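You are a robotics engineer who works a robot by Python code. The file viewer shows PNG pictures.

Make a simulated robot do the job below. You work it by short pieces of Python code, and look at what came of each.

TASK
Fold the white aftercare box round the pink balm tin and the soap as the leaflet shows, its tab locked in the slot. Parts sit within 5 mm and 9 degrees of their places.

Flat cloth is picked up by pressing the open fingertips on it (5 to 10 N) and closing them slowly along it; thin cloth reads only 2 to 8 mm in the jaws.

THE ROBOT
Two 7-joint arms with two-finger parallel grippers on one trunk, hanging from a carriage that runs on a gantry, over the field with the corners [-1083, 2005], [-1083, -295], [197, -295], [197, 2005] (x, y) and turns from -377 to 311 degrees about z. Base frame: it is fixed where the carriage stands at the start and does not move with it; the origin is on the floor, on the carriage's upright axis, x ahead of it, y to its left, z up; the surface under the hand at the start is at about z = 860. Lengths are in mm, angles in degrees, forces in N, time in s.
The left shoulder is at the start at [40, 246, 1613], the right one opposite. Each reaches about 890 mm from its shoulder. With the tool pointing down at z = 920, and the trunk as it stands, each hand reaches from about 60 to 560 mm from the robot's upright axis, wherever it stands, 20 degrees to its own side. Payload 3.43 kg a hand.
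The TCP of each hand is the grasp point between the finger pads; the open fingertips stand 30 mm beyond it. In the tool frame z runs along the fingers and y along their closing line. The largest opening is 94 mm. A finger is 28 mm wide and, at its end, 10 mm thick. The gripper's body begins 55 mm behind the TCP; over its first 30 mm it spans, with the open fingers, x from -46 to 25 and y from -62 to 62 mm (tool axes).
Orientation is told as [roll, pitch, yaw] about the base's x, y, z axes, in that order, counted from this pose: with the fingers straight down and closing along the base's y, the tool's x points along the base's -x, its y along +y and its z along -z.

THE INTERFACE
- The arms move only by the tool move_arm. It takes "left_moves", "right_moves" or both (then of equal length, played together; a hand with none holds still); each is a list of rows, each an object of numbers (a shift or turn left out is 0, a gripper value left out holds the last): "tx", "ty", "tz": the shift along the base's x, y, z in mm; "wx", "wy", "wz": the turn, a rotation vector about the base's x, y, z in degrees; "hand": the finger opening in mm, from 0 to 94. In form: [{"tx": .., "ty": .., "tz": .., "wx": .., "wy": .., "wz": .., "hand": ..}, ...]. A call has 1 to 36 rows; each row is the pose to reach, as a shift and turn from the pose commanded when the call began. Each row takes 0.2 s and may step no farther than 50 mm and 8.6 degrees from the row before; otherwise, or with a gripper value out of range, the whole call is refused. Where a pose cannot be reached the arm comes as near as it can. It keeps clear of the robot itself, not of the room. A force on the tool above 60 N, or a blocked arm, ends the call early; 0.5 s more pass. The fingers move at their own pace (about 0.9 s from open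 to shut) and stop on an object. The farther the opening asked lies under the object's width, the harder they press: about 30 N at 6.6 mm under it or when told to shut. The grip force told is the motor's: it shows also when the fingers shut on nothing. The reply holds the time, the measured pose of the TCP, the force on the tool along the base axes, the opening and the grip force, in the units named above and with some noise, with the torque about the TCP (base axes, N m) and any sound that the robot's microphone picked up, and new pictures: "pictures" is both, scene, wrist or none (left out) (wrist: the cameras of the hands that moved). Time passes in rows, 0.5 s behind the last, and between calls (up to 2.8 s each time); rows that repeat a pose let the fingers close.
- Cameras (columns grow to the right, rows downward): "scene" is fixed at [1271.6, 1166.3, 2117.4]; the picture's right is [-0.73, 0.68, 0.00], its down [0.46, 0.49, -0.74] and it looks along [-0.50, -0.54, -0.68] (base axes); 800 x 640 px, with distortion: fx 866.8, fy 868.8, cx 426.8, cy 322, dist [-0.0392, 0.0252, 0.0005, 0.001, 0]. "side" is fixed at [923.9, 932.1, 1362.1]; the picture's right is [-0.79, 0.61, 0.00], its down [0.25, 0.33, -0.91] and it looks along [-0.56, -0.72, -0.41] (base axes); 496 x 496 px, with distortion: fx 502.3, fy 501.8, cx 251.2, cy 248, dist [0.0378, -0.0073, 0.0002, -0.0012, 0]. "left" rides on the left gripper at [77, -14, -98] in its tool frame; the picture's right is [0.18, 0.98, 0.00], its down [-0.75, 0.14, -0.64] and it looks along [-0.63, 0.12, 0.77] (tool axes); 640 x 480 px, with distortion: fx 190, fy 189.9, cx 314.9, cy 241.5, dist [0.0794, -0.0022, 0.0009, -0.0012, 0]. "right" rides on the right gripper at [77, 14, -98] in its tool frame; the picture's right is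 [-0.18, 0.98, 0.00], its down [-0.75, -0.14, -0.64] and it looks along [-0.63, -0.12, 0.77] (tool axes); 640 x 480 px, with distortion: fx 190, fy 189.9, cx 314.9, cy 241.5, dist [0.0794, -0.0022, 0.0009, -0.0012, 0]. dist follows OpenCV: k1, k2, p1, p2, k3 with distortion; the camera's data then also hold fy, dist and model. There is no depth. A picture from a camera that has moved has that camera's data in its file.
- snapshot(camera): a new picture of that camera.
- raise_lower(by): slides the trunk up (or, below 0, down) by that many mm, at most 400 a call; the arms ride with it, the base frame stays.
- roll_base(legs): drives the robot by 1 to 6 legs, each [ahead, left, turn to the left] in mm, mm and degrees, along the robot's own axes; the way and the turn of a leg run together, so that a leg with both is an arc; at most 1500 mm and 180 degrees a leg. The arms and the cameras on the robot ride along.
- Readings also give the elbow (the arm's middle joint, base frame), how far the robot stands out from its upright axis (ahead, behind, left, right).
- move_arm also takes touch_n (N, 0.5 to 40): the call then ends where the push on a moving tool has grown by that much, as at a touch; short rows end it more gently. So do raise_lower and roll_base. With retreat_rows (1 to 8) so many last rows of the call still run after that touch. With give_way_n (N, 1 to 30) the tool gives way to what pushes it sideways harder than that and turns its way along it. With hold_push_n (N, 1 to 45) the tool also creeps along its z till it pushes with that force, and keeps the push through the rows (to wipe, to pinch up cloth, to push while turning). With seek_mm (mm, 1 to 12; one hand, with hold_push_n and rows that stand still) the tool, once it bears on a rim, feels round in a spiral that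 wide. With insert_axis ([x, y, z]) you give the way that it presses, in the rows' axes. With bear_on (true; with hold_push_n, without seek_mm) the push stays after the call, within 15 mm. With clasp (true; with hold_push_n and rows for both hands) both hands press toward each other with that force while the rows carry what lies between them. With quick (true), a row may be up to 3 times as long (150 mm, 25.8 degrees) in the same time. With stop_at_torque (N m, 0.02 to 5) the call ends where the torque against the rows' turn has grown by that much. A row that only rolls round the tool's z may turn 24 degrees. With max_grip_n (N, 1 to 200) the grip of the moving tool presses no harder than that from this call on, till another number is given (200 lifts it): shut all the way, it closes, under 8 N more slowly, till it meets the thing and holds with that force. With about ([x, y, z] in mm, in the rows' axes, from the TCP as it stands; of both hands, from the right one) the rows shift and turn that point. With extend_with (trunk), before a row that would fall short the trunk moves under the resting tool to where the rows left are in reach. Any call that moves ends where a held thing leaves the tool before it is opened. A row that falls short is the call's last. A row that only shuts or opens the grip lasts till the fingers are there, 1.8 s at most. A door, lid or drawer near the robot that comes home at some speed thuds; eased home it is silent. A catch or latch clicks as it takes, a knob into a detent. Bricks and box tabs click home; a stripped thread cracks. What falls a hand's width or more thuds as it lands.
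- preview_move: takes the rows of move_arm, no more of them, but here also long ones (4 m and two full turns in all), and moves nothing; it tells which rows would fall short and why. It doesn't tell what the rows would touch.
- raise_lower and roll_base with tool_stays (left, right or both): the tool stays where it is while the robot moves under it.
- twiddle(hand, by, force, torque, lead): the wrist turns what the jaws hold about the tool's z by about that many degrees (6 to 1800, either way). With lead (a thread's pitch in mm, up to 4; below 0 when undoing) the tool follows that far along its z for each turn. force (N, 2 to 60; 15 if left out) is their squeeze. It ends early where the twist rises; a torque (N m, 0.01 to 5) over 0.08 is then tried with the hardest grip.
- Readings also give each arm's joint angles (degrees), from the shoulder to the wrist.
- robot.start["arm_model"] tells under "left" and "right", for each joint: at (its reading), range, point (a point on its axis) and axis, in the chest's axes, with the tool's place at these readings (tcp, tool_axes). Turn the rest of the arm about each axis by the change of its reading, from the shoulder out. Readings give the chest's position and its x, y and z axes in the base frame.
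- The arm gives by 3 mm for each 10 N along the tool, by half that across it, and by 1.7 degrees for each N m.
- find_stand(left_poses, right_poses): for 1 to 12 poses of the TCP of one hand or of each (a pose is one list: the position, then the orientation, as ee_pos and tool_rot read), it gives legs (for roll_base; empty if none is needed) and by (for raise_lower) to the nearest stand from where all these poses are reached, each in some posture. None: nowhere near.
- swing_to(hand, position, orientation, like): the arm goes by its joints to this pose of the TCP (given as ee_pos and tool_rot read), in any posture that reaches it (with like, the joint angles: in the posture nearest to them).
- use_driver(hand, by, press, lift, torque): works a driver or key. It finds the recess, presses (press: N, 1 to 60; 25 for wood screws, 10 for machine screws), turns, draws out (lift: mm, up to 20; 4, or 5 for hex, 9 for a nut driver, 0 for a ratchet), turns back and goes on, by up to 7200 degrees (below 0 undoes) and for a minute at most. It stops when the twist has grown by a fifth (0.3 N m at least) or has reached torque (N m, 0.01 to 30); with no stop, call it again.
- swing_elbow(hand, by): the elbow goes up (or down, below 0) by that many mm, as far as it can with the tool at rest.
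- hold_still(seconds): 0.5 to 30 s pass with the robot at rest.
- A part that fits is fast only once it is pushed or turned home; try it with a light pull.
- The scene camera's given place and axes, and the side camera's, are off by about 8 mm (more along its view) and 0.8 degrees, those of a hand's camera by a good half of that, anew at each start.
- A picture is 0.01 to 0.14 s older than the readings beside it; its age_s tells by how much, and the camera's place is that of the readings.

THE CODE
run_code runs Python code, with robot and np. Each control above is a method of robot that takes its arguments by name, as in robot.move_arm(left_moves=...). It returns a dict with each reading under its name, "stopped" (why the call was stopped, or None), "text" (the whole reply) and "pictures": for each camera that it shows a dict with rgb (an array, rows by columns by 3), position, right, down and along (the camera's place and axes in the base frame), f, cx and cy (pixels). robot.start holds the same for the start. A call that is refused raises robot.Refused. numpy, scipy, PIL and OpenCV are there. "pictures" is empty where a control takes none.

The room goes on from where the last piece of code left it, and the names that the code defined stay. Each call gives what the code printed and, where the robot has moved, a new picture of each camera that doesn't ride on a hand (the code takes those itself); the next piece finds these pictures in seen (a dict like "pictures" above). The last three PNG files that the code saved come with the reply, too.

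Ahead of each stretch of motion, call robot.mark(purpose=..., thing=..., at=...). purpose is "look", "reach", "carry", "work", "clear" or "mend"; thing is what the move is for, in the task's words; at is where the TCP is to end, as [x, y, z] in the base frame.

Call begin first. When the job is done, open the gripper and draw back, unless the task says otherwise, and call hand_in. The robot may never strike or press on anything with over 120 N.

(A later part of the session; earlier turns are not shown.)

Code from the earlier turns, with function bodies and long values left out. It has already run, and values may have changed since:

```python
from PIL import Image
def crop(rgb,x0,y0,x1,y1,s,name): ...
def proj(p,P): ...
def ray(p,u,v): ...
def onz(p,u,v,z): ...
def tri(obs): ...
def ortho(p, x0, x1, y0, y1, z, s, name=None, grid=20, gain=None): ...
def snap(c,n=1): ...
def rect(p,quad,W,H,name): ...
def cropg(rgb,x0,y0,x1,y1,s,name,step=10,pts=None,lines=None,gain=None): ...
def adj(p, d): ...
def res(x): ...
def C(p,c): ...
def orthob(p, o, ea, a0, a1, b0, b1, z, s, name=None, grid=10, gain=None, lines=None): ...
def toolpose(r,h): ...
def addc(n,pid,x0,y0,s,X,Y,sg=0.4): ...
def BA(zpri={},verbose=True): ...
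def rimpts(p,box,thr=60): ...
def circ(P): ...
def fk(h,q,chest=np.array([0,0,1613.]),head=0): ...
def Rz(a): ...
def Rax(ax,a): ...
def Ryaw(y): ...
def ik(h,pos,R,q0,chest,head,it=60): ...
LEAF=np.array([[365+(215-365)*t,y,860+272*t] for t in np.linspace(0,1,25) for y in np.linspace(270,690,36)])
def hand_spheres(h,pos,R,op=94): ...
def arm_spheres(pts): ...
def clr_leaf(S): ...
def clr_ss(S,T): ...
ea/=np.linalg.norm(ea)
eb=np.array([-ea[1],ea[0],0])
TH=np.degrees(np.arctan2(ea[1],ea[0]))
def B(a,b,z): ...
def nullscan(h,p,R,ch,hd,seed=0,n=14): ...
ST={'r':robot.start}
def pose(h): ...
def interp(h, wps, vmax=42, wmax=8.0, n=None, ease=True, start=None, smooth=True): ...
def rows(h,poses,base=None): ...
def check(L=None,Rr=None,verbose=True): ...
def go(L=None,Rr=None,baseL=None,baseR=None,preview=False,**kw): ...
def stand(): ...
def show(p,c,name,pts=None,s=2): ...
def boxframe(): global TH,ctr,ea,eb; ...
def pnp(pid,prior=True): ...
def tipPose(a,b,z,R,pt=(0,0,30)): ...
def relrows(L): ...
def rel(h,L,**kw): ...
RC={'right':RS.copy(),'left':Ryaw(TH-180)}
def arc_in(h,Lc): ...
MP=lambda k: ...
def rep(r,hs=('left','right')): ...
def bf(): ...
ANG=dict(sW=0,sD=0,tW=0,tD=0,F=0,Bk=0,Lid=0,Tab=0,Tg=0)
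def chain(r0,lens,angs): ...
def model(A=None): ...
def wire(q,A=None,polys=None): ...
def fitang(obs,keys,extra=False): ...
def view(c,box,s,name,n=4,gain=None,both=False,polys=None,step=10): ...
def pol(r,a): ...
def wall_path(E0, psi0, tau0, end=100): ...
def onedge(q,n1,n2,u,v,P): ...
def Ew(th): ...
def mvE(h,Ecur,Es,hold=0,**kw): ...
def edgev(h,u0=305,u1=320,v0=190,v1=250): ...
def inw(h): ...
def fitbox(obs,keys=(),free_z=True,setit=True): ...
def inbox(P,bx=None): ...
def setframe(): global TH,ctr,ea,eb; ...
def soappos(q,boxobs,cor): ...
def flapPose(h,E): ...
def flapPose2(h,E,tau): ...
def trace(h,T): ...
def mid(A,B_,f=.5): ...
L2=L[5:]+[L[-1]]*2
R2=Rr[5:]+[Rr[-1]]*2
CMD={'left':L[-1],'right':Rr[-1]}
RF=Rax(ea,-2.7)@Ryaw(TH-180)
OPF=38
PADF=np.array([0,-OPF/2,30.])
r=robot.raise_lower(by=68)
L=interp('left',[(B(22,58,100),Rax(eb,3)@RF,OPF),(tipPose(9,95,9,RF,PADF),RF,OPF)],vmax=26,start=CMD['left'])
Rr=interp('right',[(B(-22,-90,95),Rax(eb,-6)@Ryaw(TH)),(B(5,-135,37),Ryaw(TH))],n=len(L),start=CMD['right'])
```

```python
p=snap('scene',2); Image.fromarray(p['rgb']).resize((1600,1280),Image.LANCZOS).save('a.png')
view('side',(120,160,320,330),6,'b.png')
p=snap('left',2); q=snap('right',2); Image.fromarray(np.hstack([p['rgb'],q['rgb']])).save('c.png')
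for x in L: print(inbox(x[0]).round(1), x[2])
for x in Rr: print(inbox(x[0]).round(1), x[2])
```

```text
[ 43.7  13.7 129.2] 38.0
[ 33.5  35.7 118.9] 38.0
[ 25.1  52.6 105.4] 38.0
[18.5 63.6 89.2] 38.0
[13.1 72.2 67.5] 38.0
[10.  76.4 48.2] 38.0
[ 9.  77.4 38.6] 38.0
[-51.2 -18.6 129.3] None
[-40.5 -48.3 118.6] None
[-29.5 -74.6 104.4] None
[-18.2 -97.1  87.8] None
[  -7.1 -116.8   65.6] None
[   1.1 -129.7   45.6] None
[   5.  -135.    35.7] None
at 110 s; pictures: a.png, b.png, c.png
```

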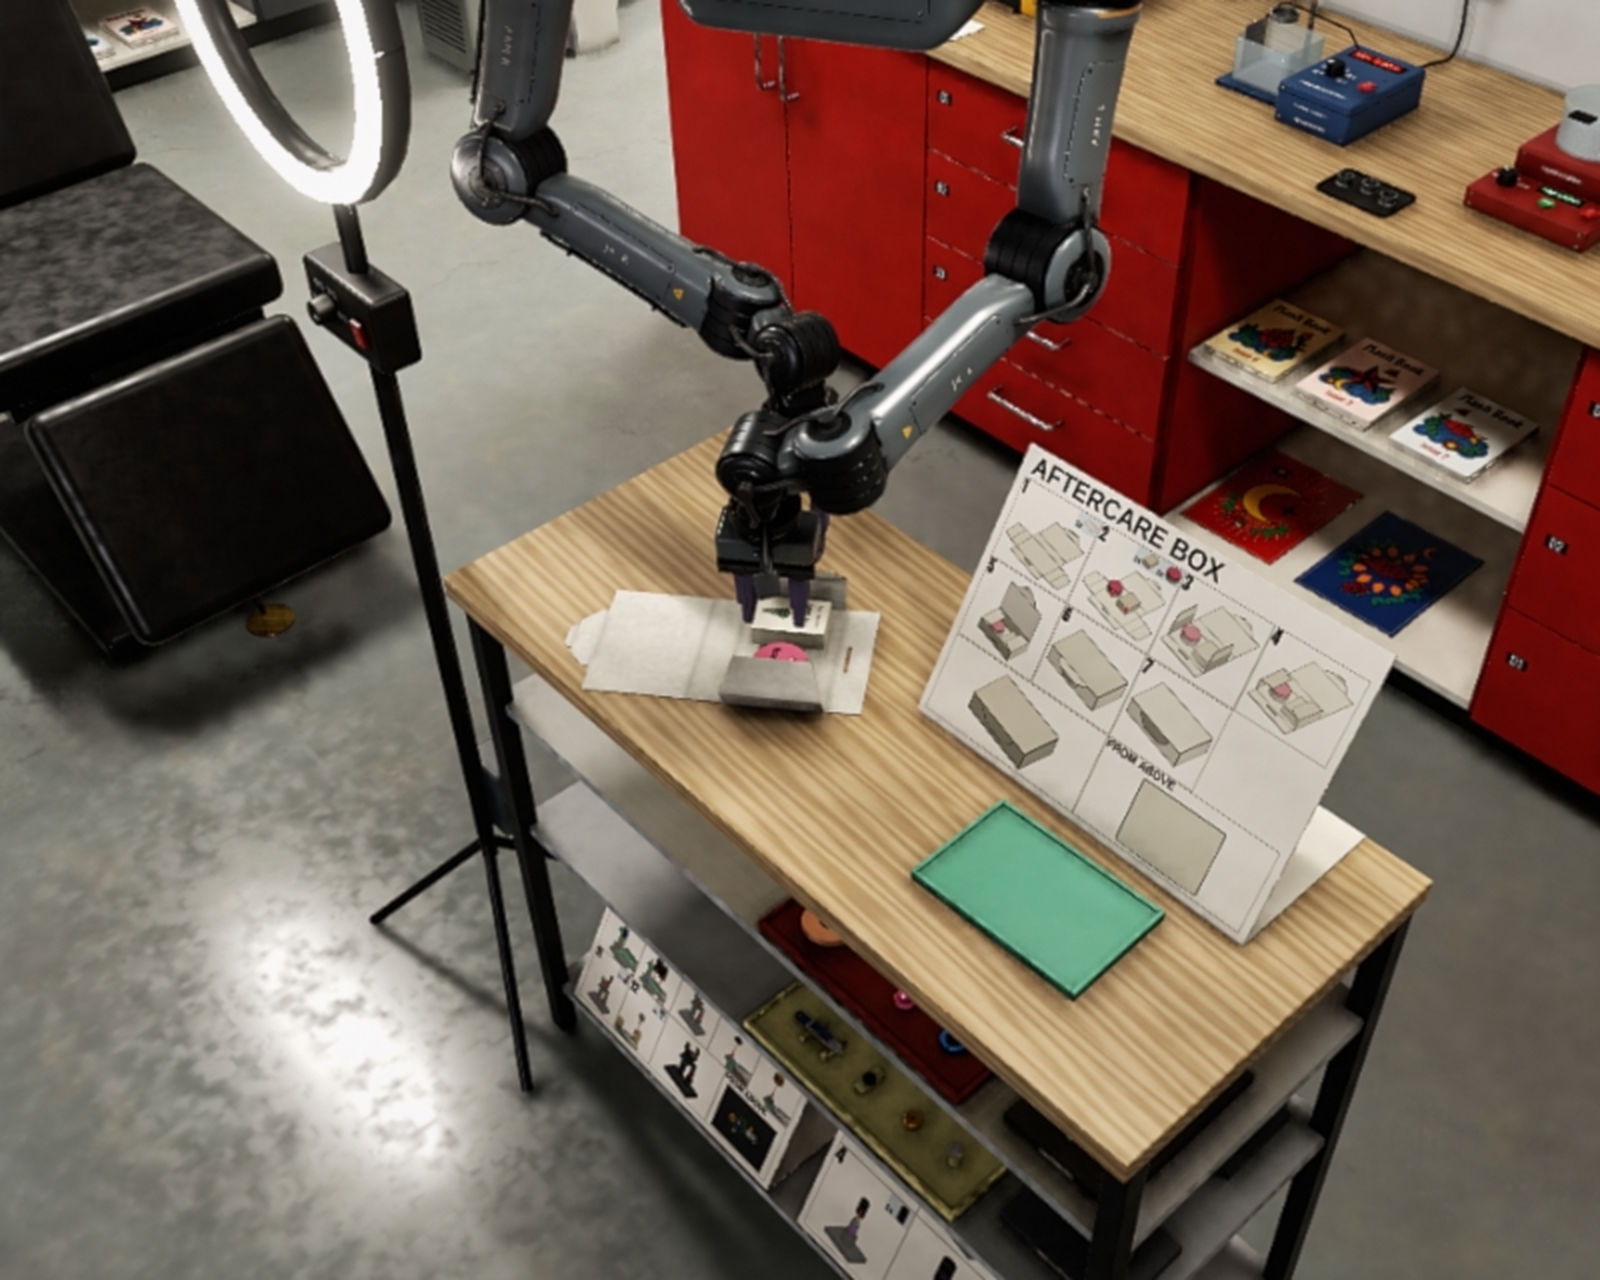

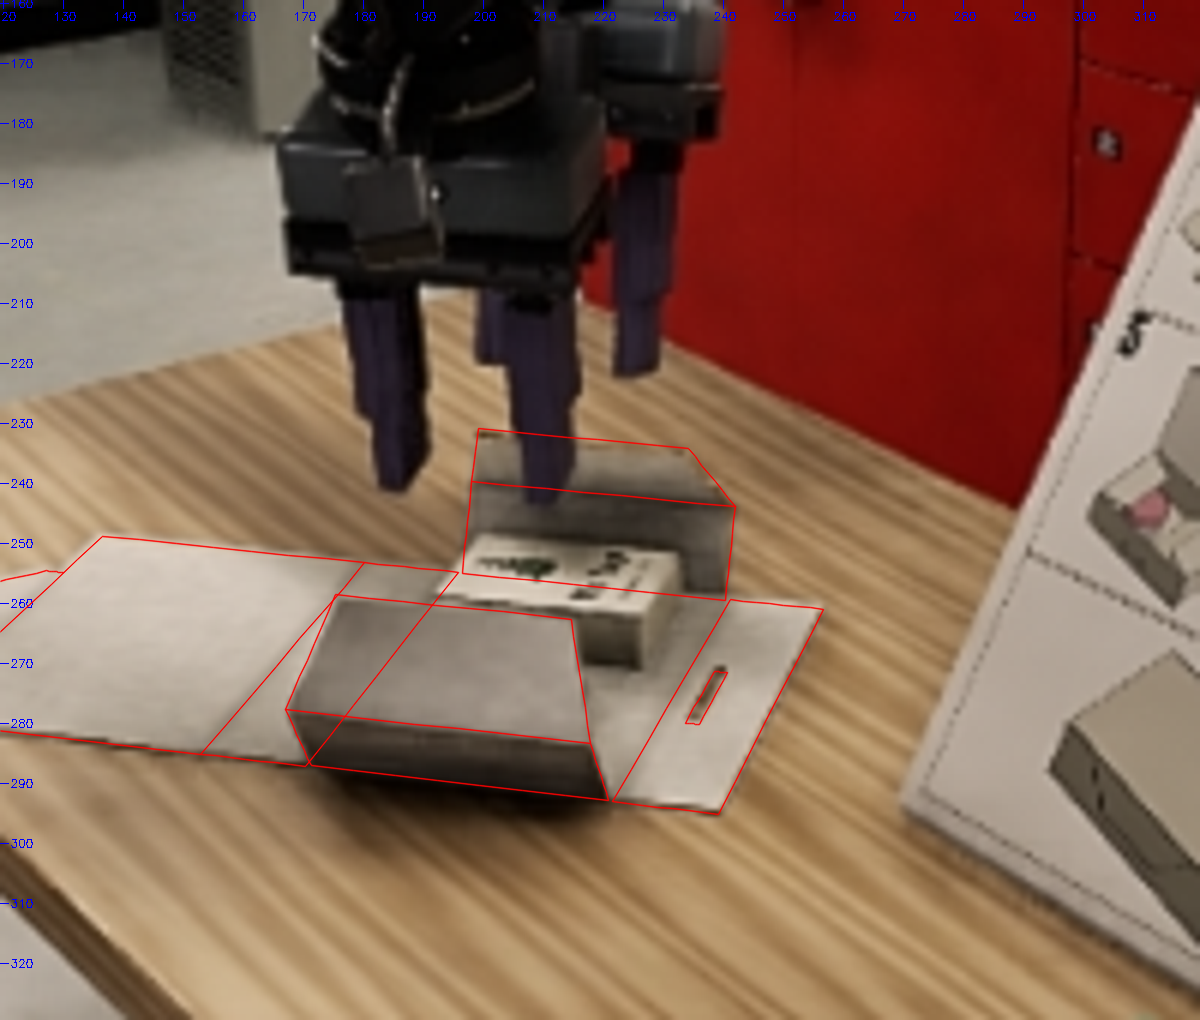

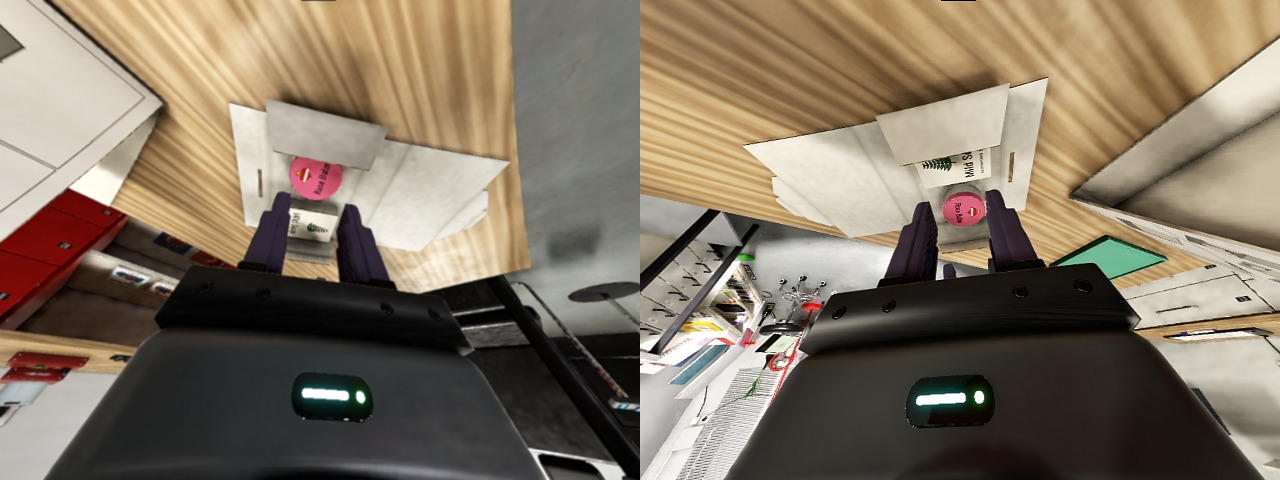

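```python
ch,hd=stand(); q=np.array(ST['r']['left_joint angles'])
for x in L:
    q,e,pts=ik('left',x[0],x[1],q,ch,hd,25); S=np.vstack([arm_spheres(pts),hand_spheres('left',x[0],x[1],38)])
    D=np.linalg.norm(S[:,None,:3]-LEAF[None],axis=2)-S[:,3:4]; i,j=np.unravel_index(D.argmin(),D.shape)
    print(q.round(),pts[3].round(),pts[5].round(),'min',D.min().round(),S[i].round(),LEAF[j].round())
go(L,Rr,baseL=CMD['left'],baseR=CMD['right'],preview=True)
print(ST['r']['text'])
```

```text
[  6.   4. -32.  75. -59. -77. -82.] [ 145.  231. 1283.] [ 453.  167. 1179.] min 85.0 [ 247.  210. 1248.   50.] [ 215.  270. 1132.]
[  4.   9. -36.  79. -56. -72. -82.] [ 119.  251. 1283.] [ 425.  176. 1169.] min 70.0 [ 255.  218. 1233.   50.] [ 215.  270. 1132.]
[  3.  14. -41.  81. -50. -67. -83.] [ 100.  271. 1287.] [ 401.  183. 1156.] min 56.0 [ 234.  232. 1229.   50.] [ 215.  270. 1132.]
[  3.  18. -45.  81. -44. -63. -85.] [  90.  286. 1290.] [ 385.  185. 1140.] min 43.0 [ 254.  230. 1207.   50.] [ 215.  270. 1132.]
[  4.  19. -50.  79. -37. -59. -87.] [  88.  294. 1293.] [ 372.  186. 1119.] min 30.0 [ 246.  234. 1196.   50.] [ 215.  270. 1132.]
[  5.  20. -54.  76. -32. -56. -89.] [  91.  297. 1293.] [ 365.  186. 1099.] min 20.0 [ 244.  235. 1186.   50.] [ 215.  270. 1132.]
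[  5.  19. -55.  74. -29. -54. -90.] [  94.  296. 1293.] [ 363.  185. 1090.] min 16.0 [ 243.  235. 1180.   50.] [ 215.  270. 1132.]
every row is in reach
clock: 109.9
left_ee_pos: [448.1, 142.8, 990.9]
left_tool_rot: [0.1, -8.1, -140.9]
left_ft_force: [0.0, -0.2, -0.4]
left_ft_torque: [-0.02, 0.02, -0.02]
left_opening: 40.4
left_finger_force: 0.0
left_joint angles: [7.5, 1.4, -31.8, 71.9, -59.4, -77.9, -82.0]
left_elbow: [161.9, 220.6, 1286.5]
right_ee_pos: [363.7, 78.2, 994.4]
right_tool_rot: [0.1, -15.2, 39.1]
right_ft_force: [0.2, -0.5, -0.8]
right_ft_torque: [0.0, 0.0, 0.0]
right_opening: 40.7
right_finger_force: 0.1
right_joint angles: [7.2, 19.5, -83.7, 94.2, 17.0, -71.0, 59.4]
right_elbow: [425.7, -280.1, 1291.1]
trunk travel left (down, up): [-774.0, 7.0]
robot x, y, heading: [191.6, -42.3, 30.6]
stands out: [433.0, 94.0, 315.0, 396.0]
chest position: [187.9, -36.9, 1618.2]
chest axes: [[0.8611, 0.5084, -0.0001], [-0.5084, 0.8611, 0.0], [0.0, 0.0001, 1.0]]
at 110 s; pictures: scene, side
```

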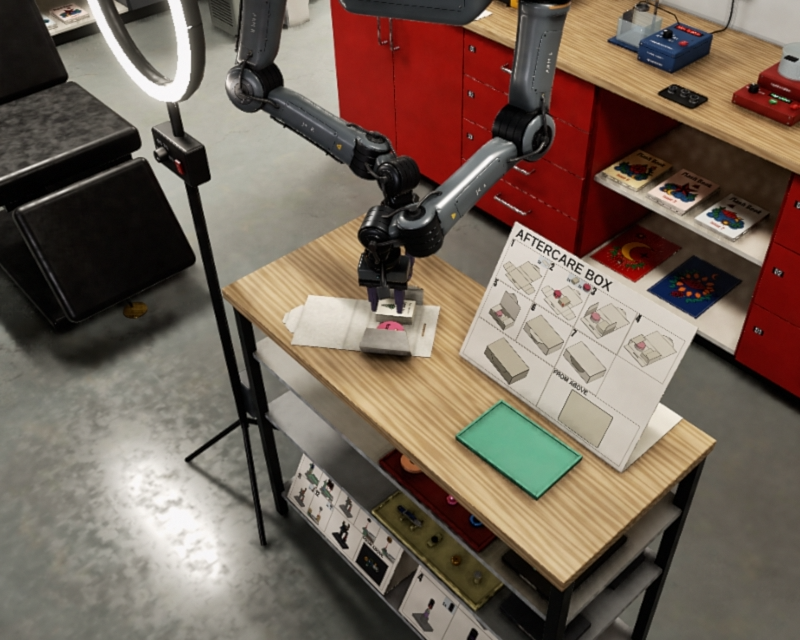

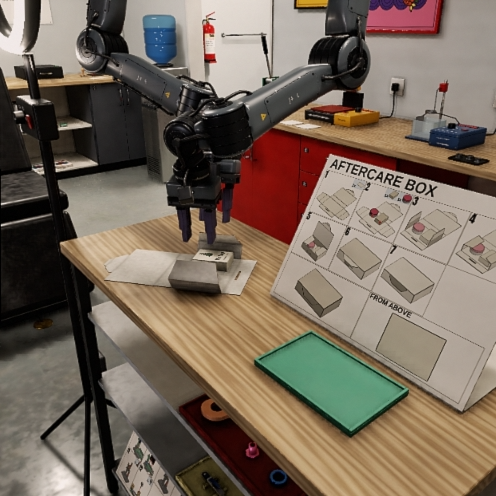

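```python
robot.mark(purpose='reach',thing='front wall of the aftercare box',at=[float(v) for v in L[-1][0]])
r=go(L,Rr,baseL=CMD['left'],baseR=CMD['right'])
CMD['left']=(L[-1][0],L[-1][1]); CMD['right']=(Rr[-1][0],Rr[-1][1]); RC['left']=RF; RC['right']=Ryaw(TH)
print(r['left_elbow'])
view('left',(200,120,440,300),5,'a.png'); view('right',(200,120,440,300),5,'b.png'); view('side',(120,180,300,320),6,'c.png')
```

```text
t 111.8 stopped: None
 left: pos[369.1 178.7 897.4] rot[2.7, -0.2, -140.6] tip_abz[ 9.8 76.   7.4] F_abz[-0.02 -0.5   0.6 ] T[0.0, -0.03, 0.02] open 38.5 grip 0.0 q[6, 19, -56, 72, -29, -53, -90]
 right: pos[498.3  14.4 895.6] rot[-0.3, 0.1, 39.2] tip_abz[   6.7 -131.8    5.6] F_abz[-0.25 -0.31  0.1 ] T[0.02, 0.03, 0.02] open 40.7 grip 0.0 q[0, 13, -41, 70, -20, -60, 51]
["left joints allow a turn about the tool's z of: [160.0, -150.0]", "right joints allow a turn about the tool's z of: [120.0, -320.0]"]
[94.3, 296.3, 1294.7]
at 112 s; pictures: scene, side, a.png, b.png, c.png
```

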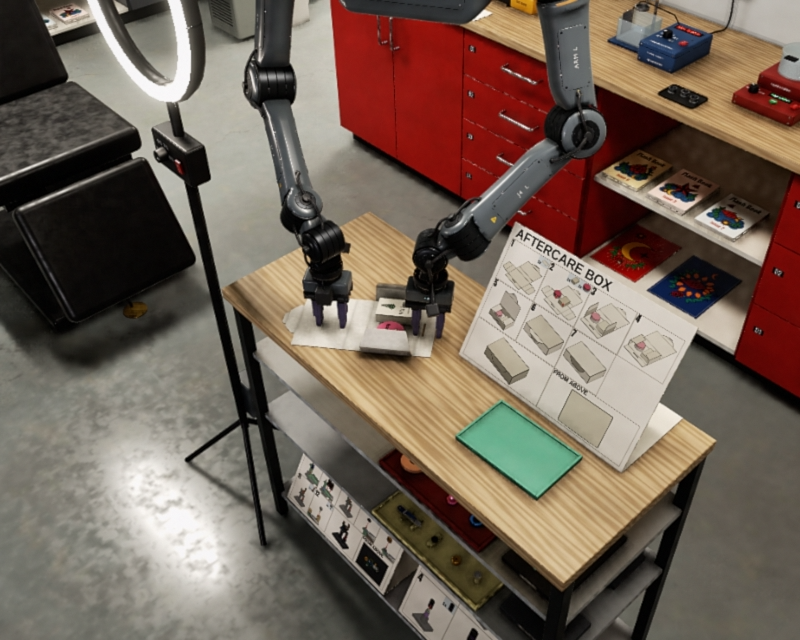

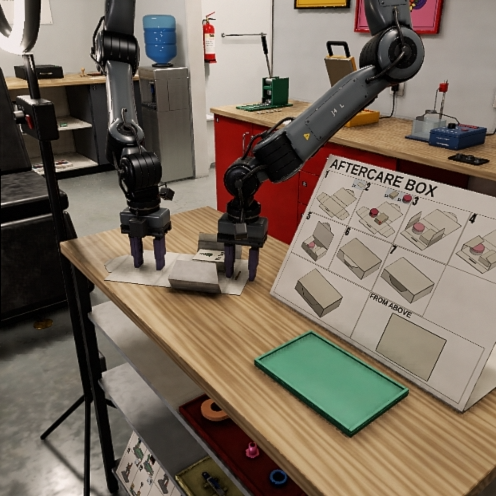

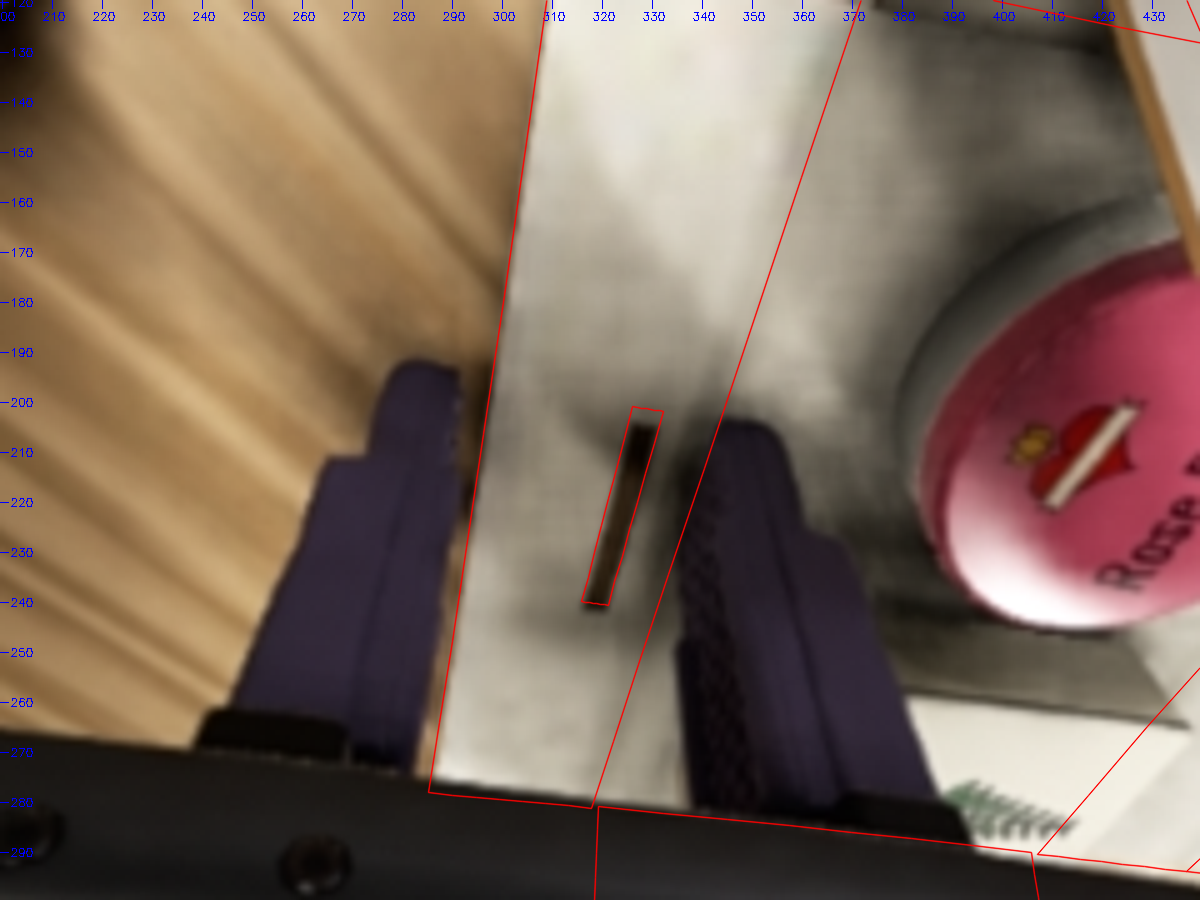

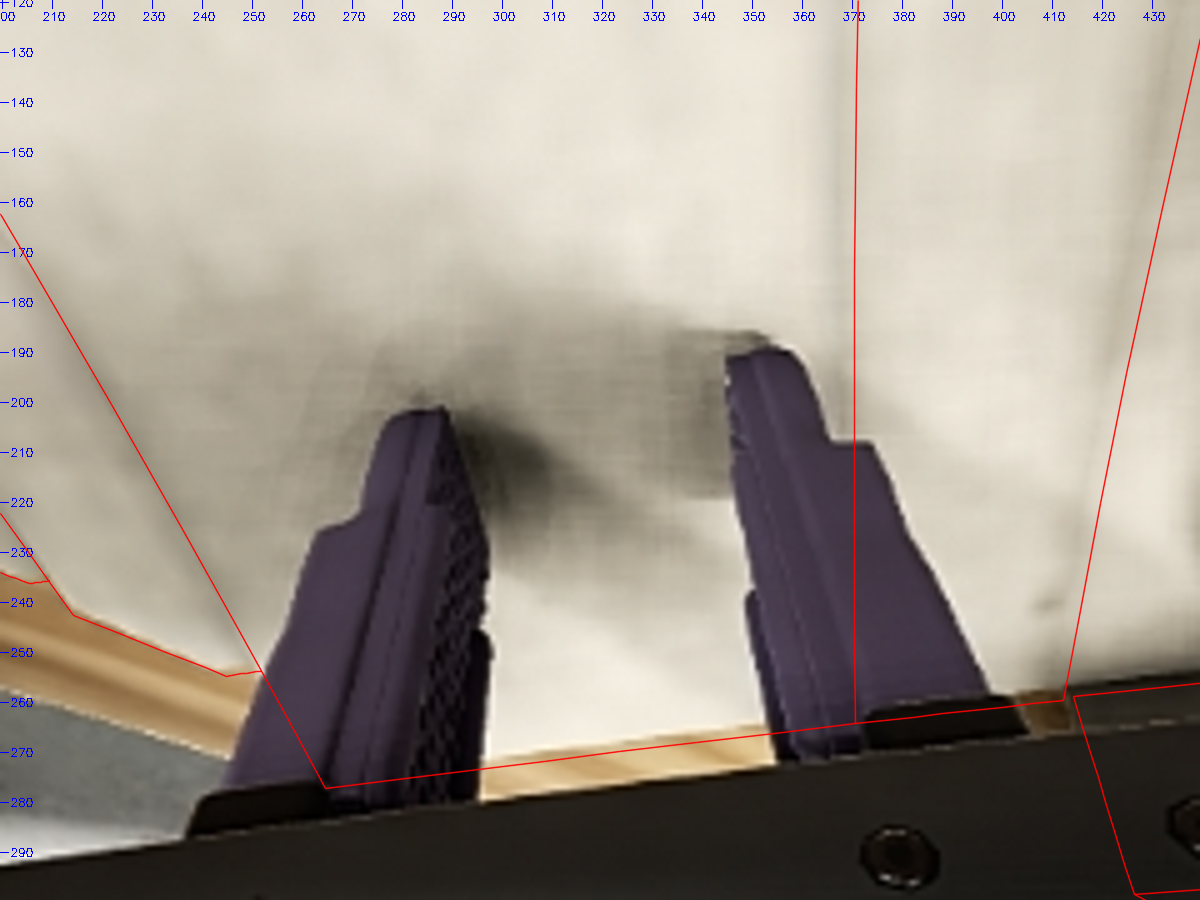

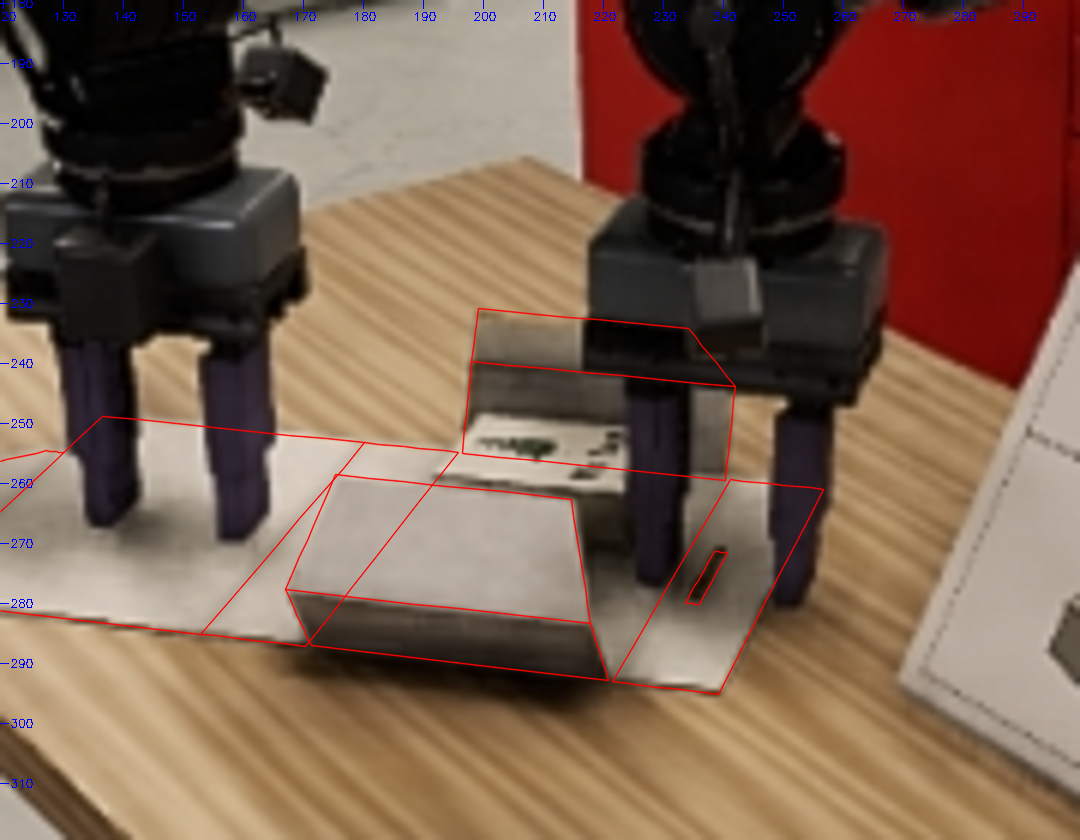

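```python
robot.mark(purpose='work',thing='aftercare box blank (hold it down)',at=[float(v) for v in pose('right')[0]-[0,0,4.5]])
r=rel('right',[(0,0,-3.5),(0,0,-4),(0,0,-4)],hold_push_n=18,bear_on=True)
robot.mark(purpose='reach',thing='front wall of the aftercare box',at=[float(v) for v in pose('left')[0]-[0,0,6.5]])
r=rel('left',[(0,0,-4),(0,0,-6),(0,0,-7.5),(0,0,-9)],touch_n=2.5)
view('left',(250,160,390,260),8,'a.png'); view('side',(120,220,300,320),6,'c.png')
```

```text
t 112.7 stopped: None
 left: pos[368.3 177.3 896.5] rot[2.7, -0.2, -140.6] tip_abz[ 8.3 75.4  6.5] F_abz[ 0.97 -0.4   0.  ] T[0.0, 0.0, 0.03] open 38.5 grip 0.1 q[6, 19, -56, 72, -29, -53, -90]
 right: pos[499.7  12.  892.3] rot[-0.2, 0.2, 39.2] tip_abz[   6.2 -134.5    2.3] F_abz[-5.68 -1.45 20.2 ] T[0.05, 0.14, 0.0] open 40.3 grip 0.1 q[1, 13, -41, 68, -20, -59, 50]
t 113.9 stopped: stopped in row 3 (left hand): the force on the tool changed by as much
 left: pos[368.7 176.9 892.5] rot[2.4, -0.2, -140.7] tip_abz[ 8.3 75.   2.5] F_abz[0.02 0.5  1.7 ] T[0.04, 0.06, 0.01] open 38.5 grip 0.2 q[6, 19, -57, 70, -28, -52, -90]
 right: pos[499.7  12.  892.3] rot[-0.2, 0.2, 39.2] tip_abz[   6.2 -134.5    2.3] F_abz[-3.43 -1.21 16.9 ] T[0.0, 0.09, 0.01] open 40.3 grip 0.1 q[1, 13, -41, 69, -20, -59, 50]
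at 114 s; pictures: scene, side, a.png, c.png
```

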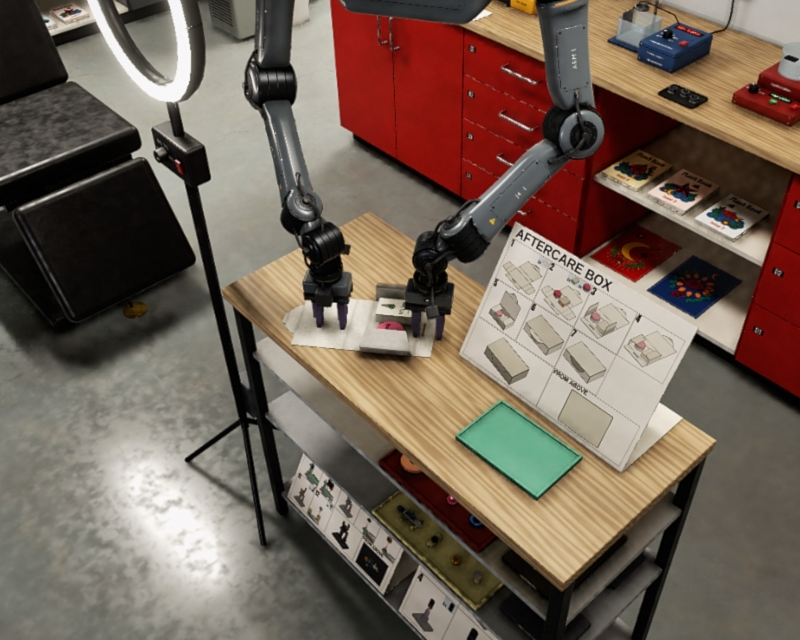

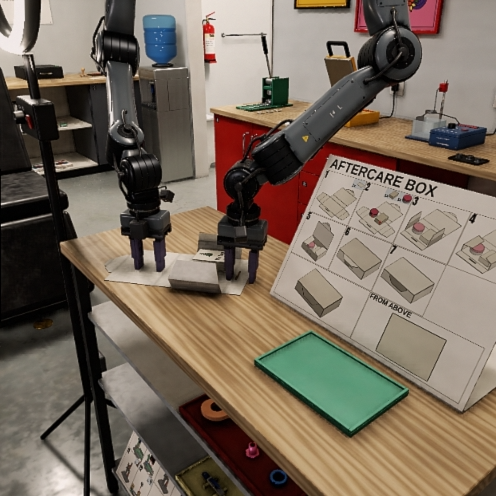

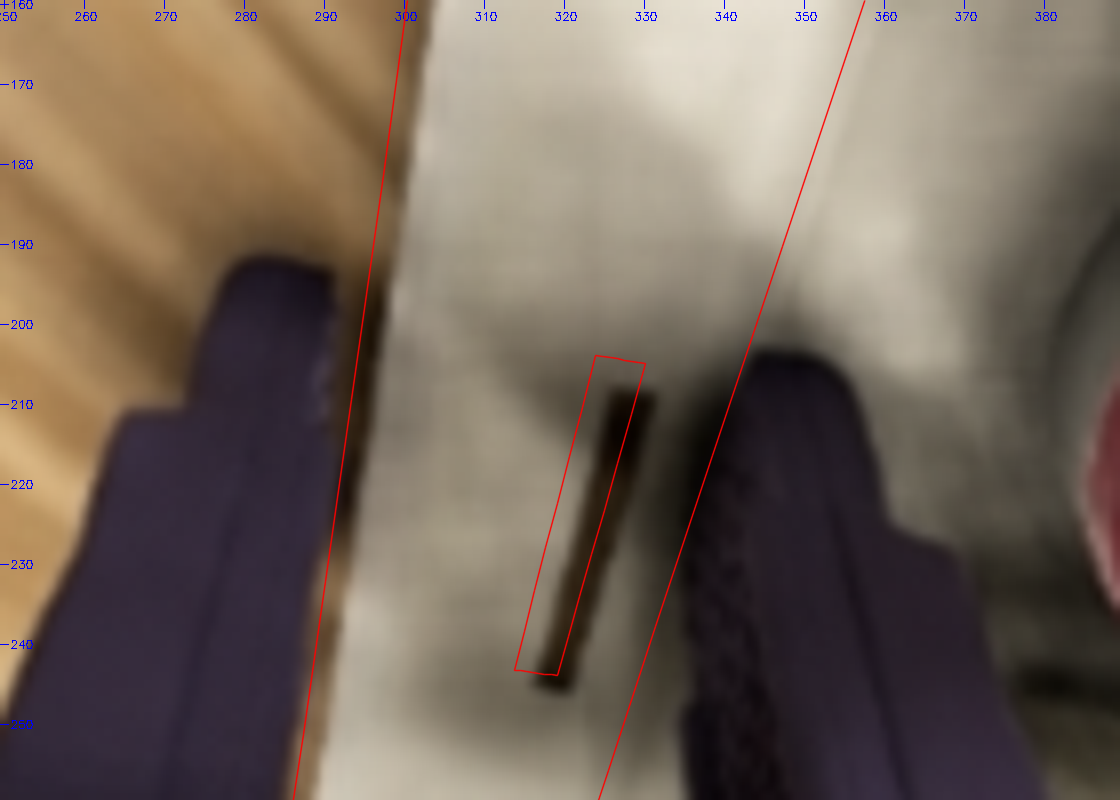

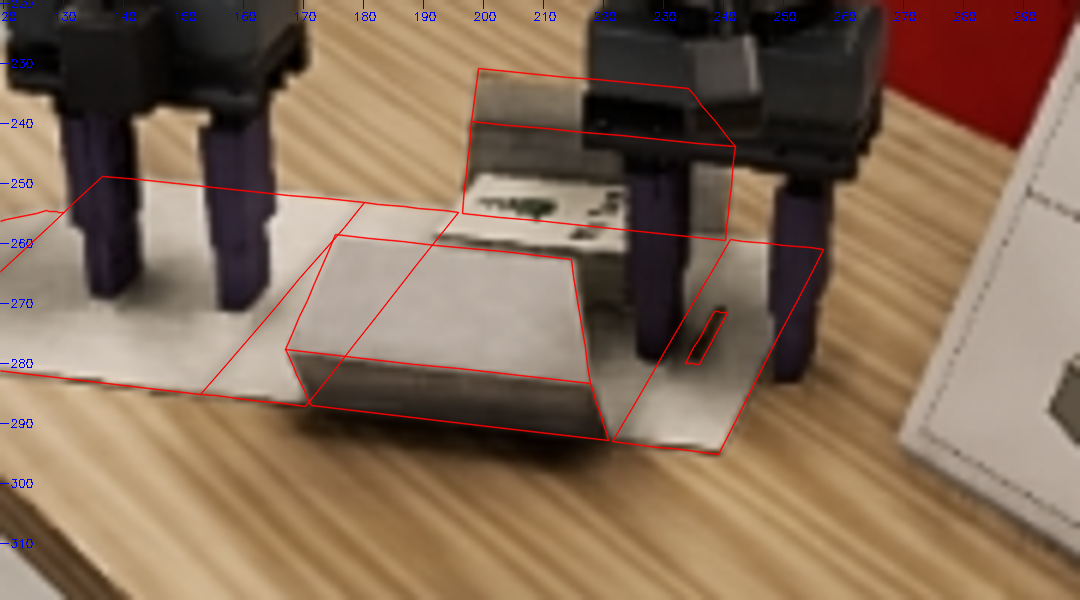

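```python
robot.mark(purpose='work',thing='front wall of the aftercare box',at=[float(v) for v in pose('left')[0]-5*eb])
r=rel('left',[(0,-2,0.3),(0,-4,0.3),(0,-5.5,0.3),(0,-7,0.3),(0,-8.5,0.3)],touch_n=4.5)
view('left',(250,160,390,260),8,'a.png')
```

```text
t 115.7 stopped: stopped in row 5 (left hand): the force on the tool changed by as much
 left: pos[372.1 174.1 892. ] rot[2.4, -0.2, -140.7] tip_abz[ 9.2 70.7  2. ] F_abz[ 0.8   2.57 -0.6 ] T[0.13, 0.0, -0.01] open 39.1 grip 1.2 q[7, 18, -57, 70, -28, -53, -90]
 right: pos[499.7  12.  892.4] rot[-0.2, 0.2, 39.2] tip_abz[   6.2 -134.5    2.4] F_abz[-3.83 -2.82 17.  ] T[0.04, 0.15, 0.03] open 40.3 grip 0.1 q[1, 13, -41, 69, -20, -59, 50]
at 116 s; pictures: scene, side, a.png
```

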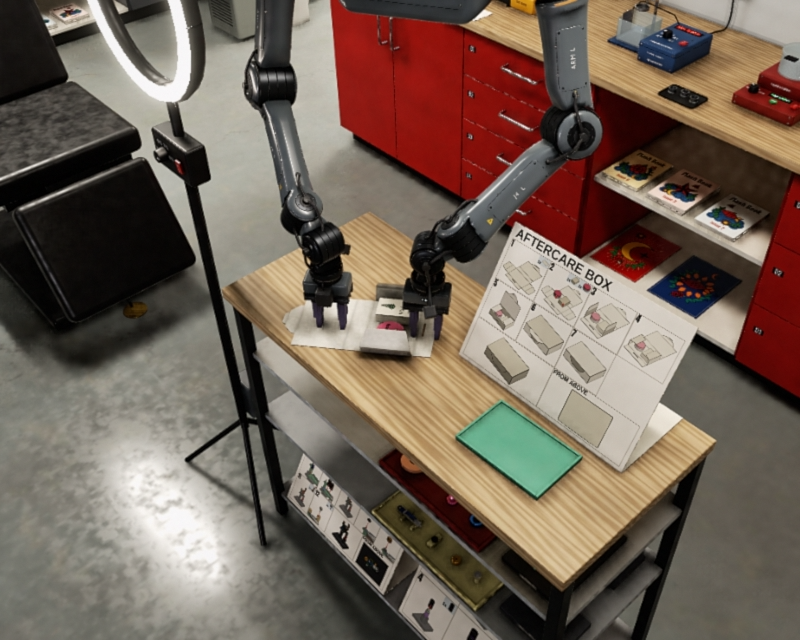

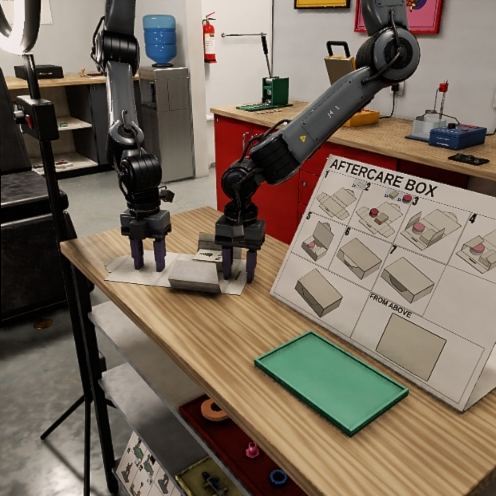

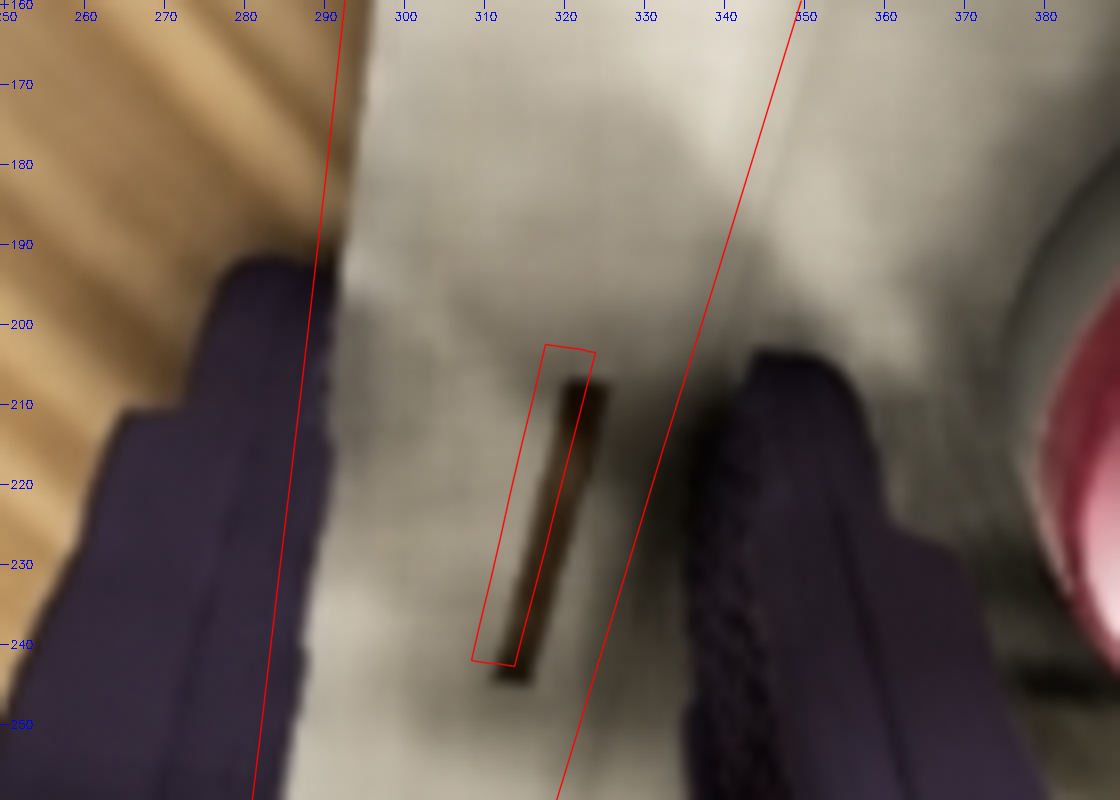

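```python
robot.mark(purpose='work',thing='front wall of the aftercare box',at=[float(v) for v in pose('left')[0]-3.5*eb+[0,0,9]])
Lc=36.7
r=rel('left',[(0,0,-1.5),(0,-2.2,-1.5),(0,-2.2,-1.5),(0,-2.3,0.5),(0,-2.3-arc_in(3,Lc),3),(0,-2.3-arc_in(6,Lc),6),(0,-2.3-arc_in(9,Lc),9)])
ANG['F']=13
view('left',(250,100,420,260),6,'a.png',both=False); view('side',(180,230,280,310),10,'c.png',both=True)
```

```text
t 117.3 stopped: None
 left: pos[372.6 173.5 901.2] rot[2.0, -0.3, -140.6] tip_abz[ 9.2 70.1 11.2] F_abz[-0.88  5.74 -0.1 ] T[0.14, 0.11, -0.01] open 39.3 grip 3.9 q[6, 18, -56, 72, -29, -55, -89]
 right: pos[499.7  12.  892.3] rot[-0.2, 0.2, 39.2] tip_abz[   6.2 -134.5    2.3] F_abz[-3.91 -2.75 16.9 ] T[0.04, 0.12, 0.0] open 40.3 grip 0.1 q[1, 13, -41, 69, -20, -59, 50]
at 117 s; pictures: scene, side, a.png, c.png
```

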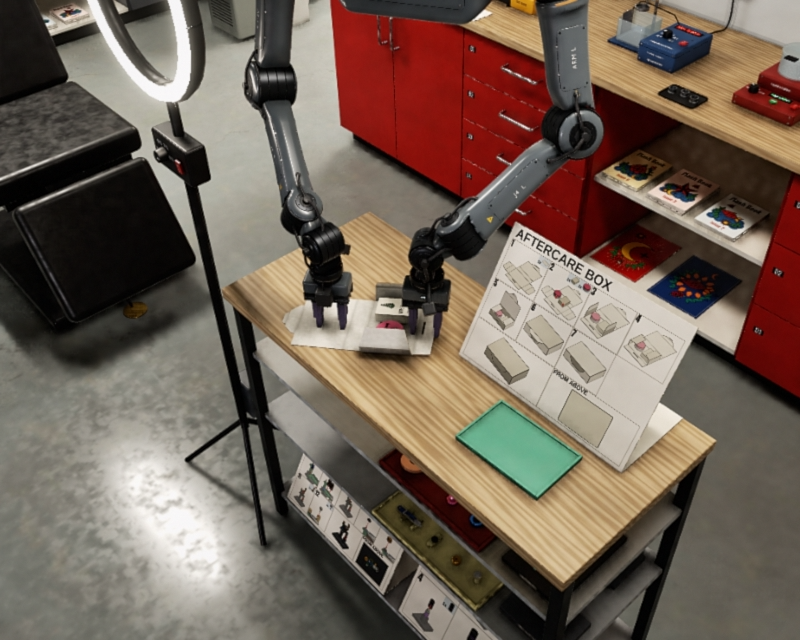

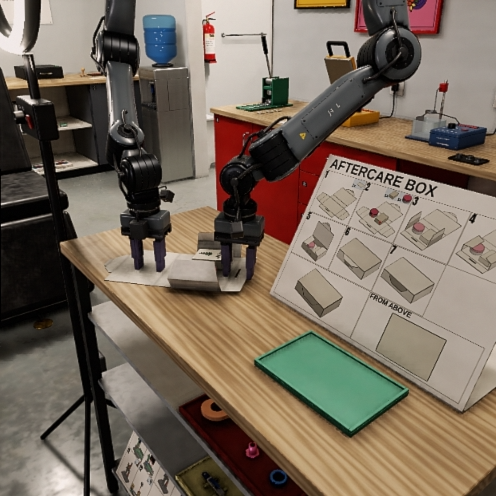

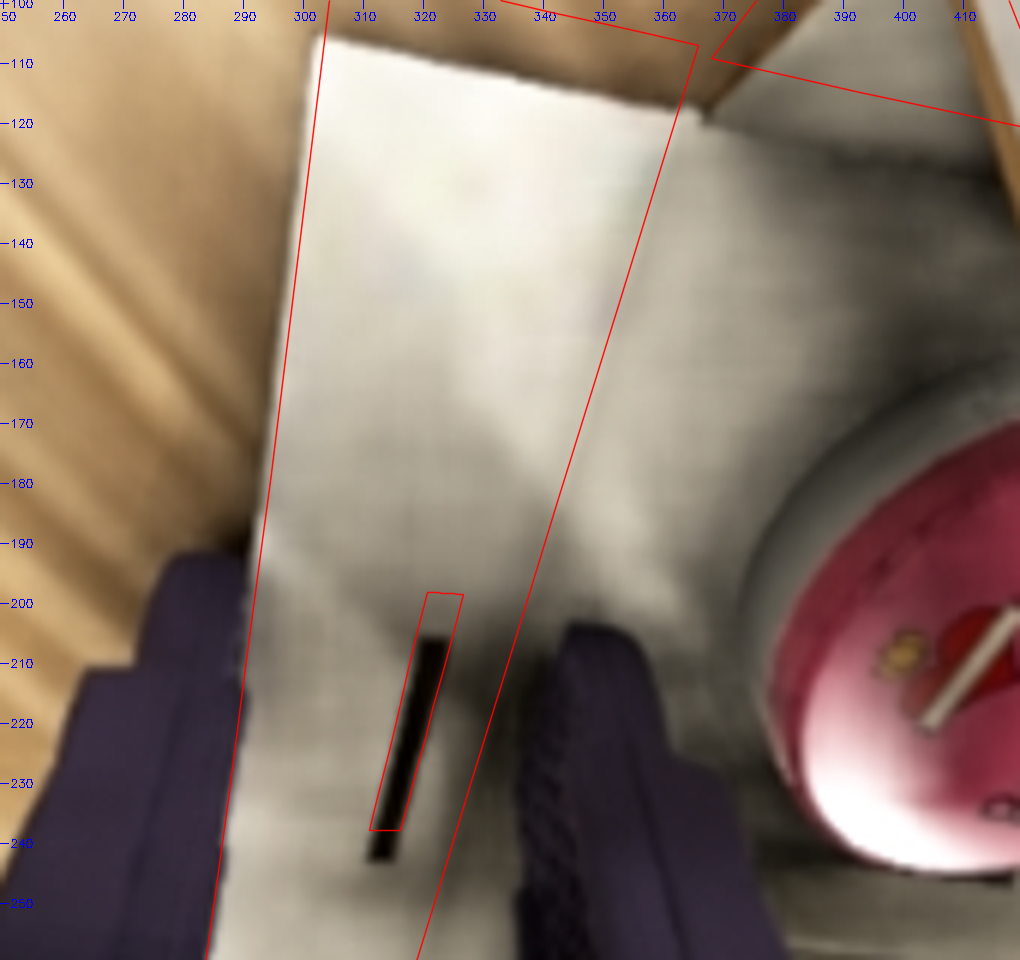

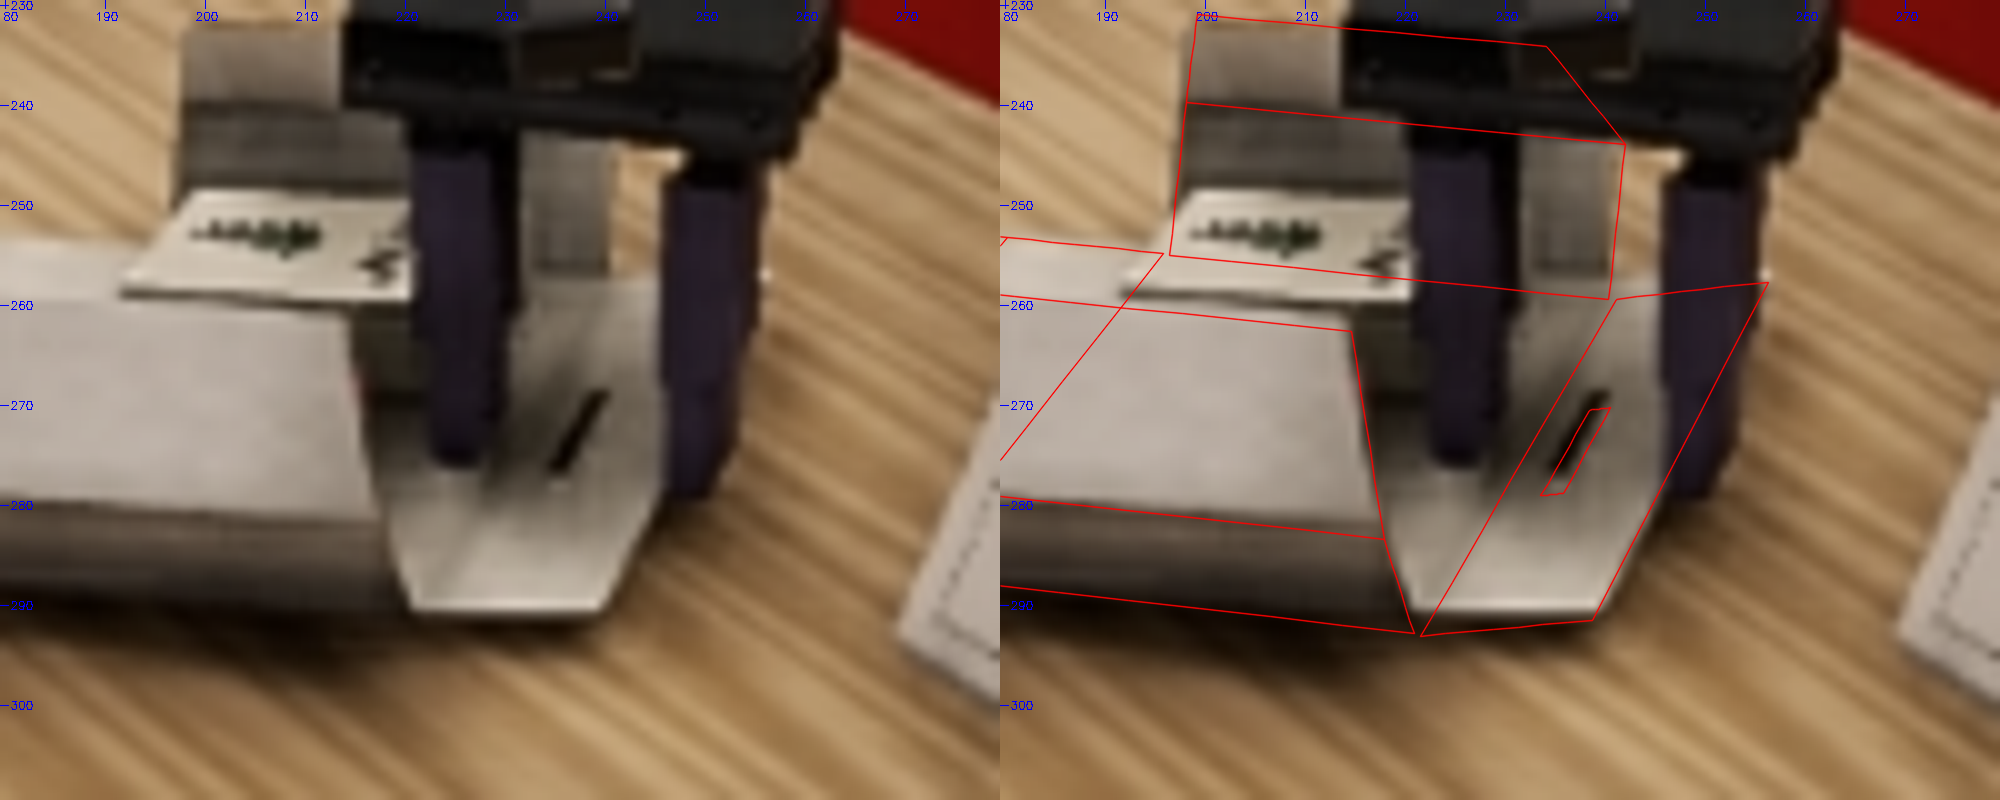

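```python
robot.mark(purpose='work',thing='front wall of the aftercare box',at=[float(v) for v in pose('left')[0]-5.3*eb+[0,0,11]])
r=rel('left',[(0,-0.8,0.8),(0,-1.5,2.2),(0,-2.3,4.5),(0,-3.6,7.8),(0,-5.2,11)])
ANG['F']=33
view('left',(250,80,420,260),6,'a.png',both=False); view('side',(180,230,280,310),10,'c.png',both=True)
```

```text
t 118.8 stopped: None
 left: pos[379.  166.1 911.7] rot[2.7, -0.2, -140.6] tip_abz[ 9.5 59.9 21.7] F_abz[-0.48  0.52 -0.2 ] T[0.02, 0.03, -0.01] open 38.3 grip 0.1 q[6, 18, -55, 74, -31, -56, -88]
 right: pos[499.8  12.  892.3] rot[-0.2, 0.2, 39.2] tip_abz[   6.3 -134.5    2.3] F_abz[-5.13 -1.25 20.4 ] T[0.03, 0.14, -0.01] open 40.3 grip 0.1 q[1, 13, -41, 68, -20, -59, 50]
at 119 s; pictures: scene, side, a.png, c.png
```

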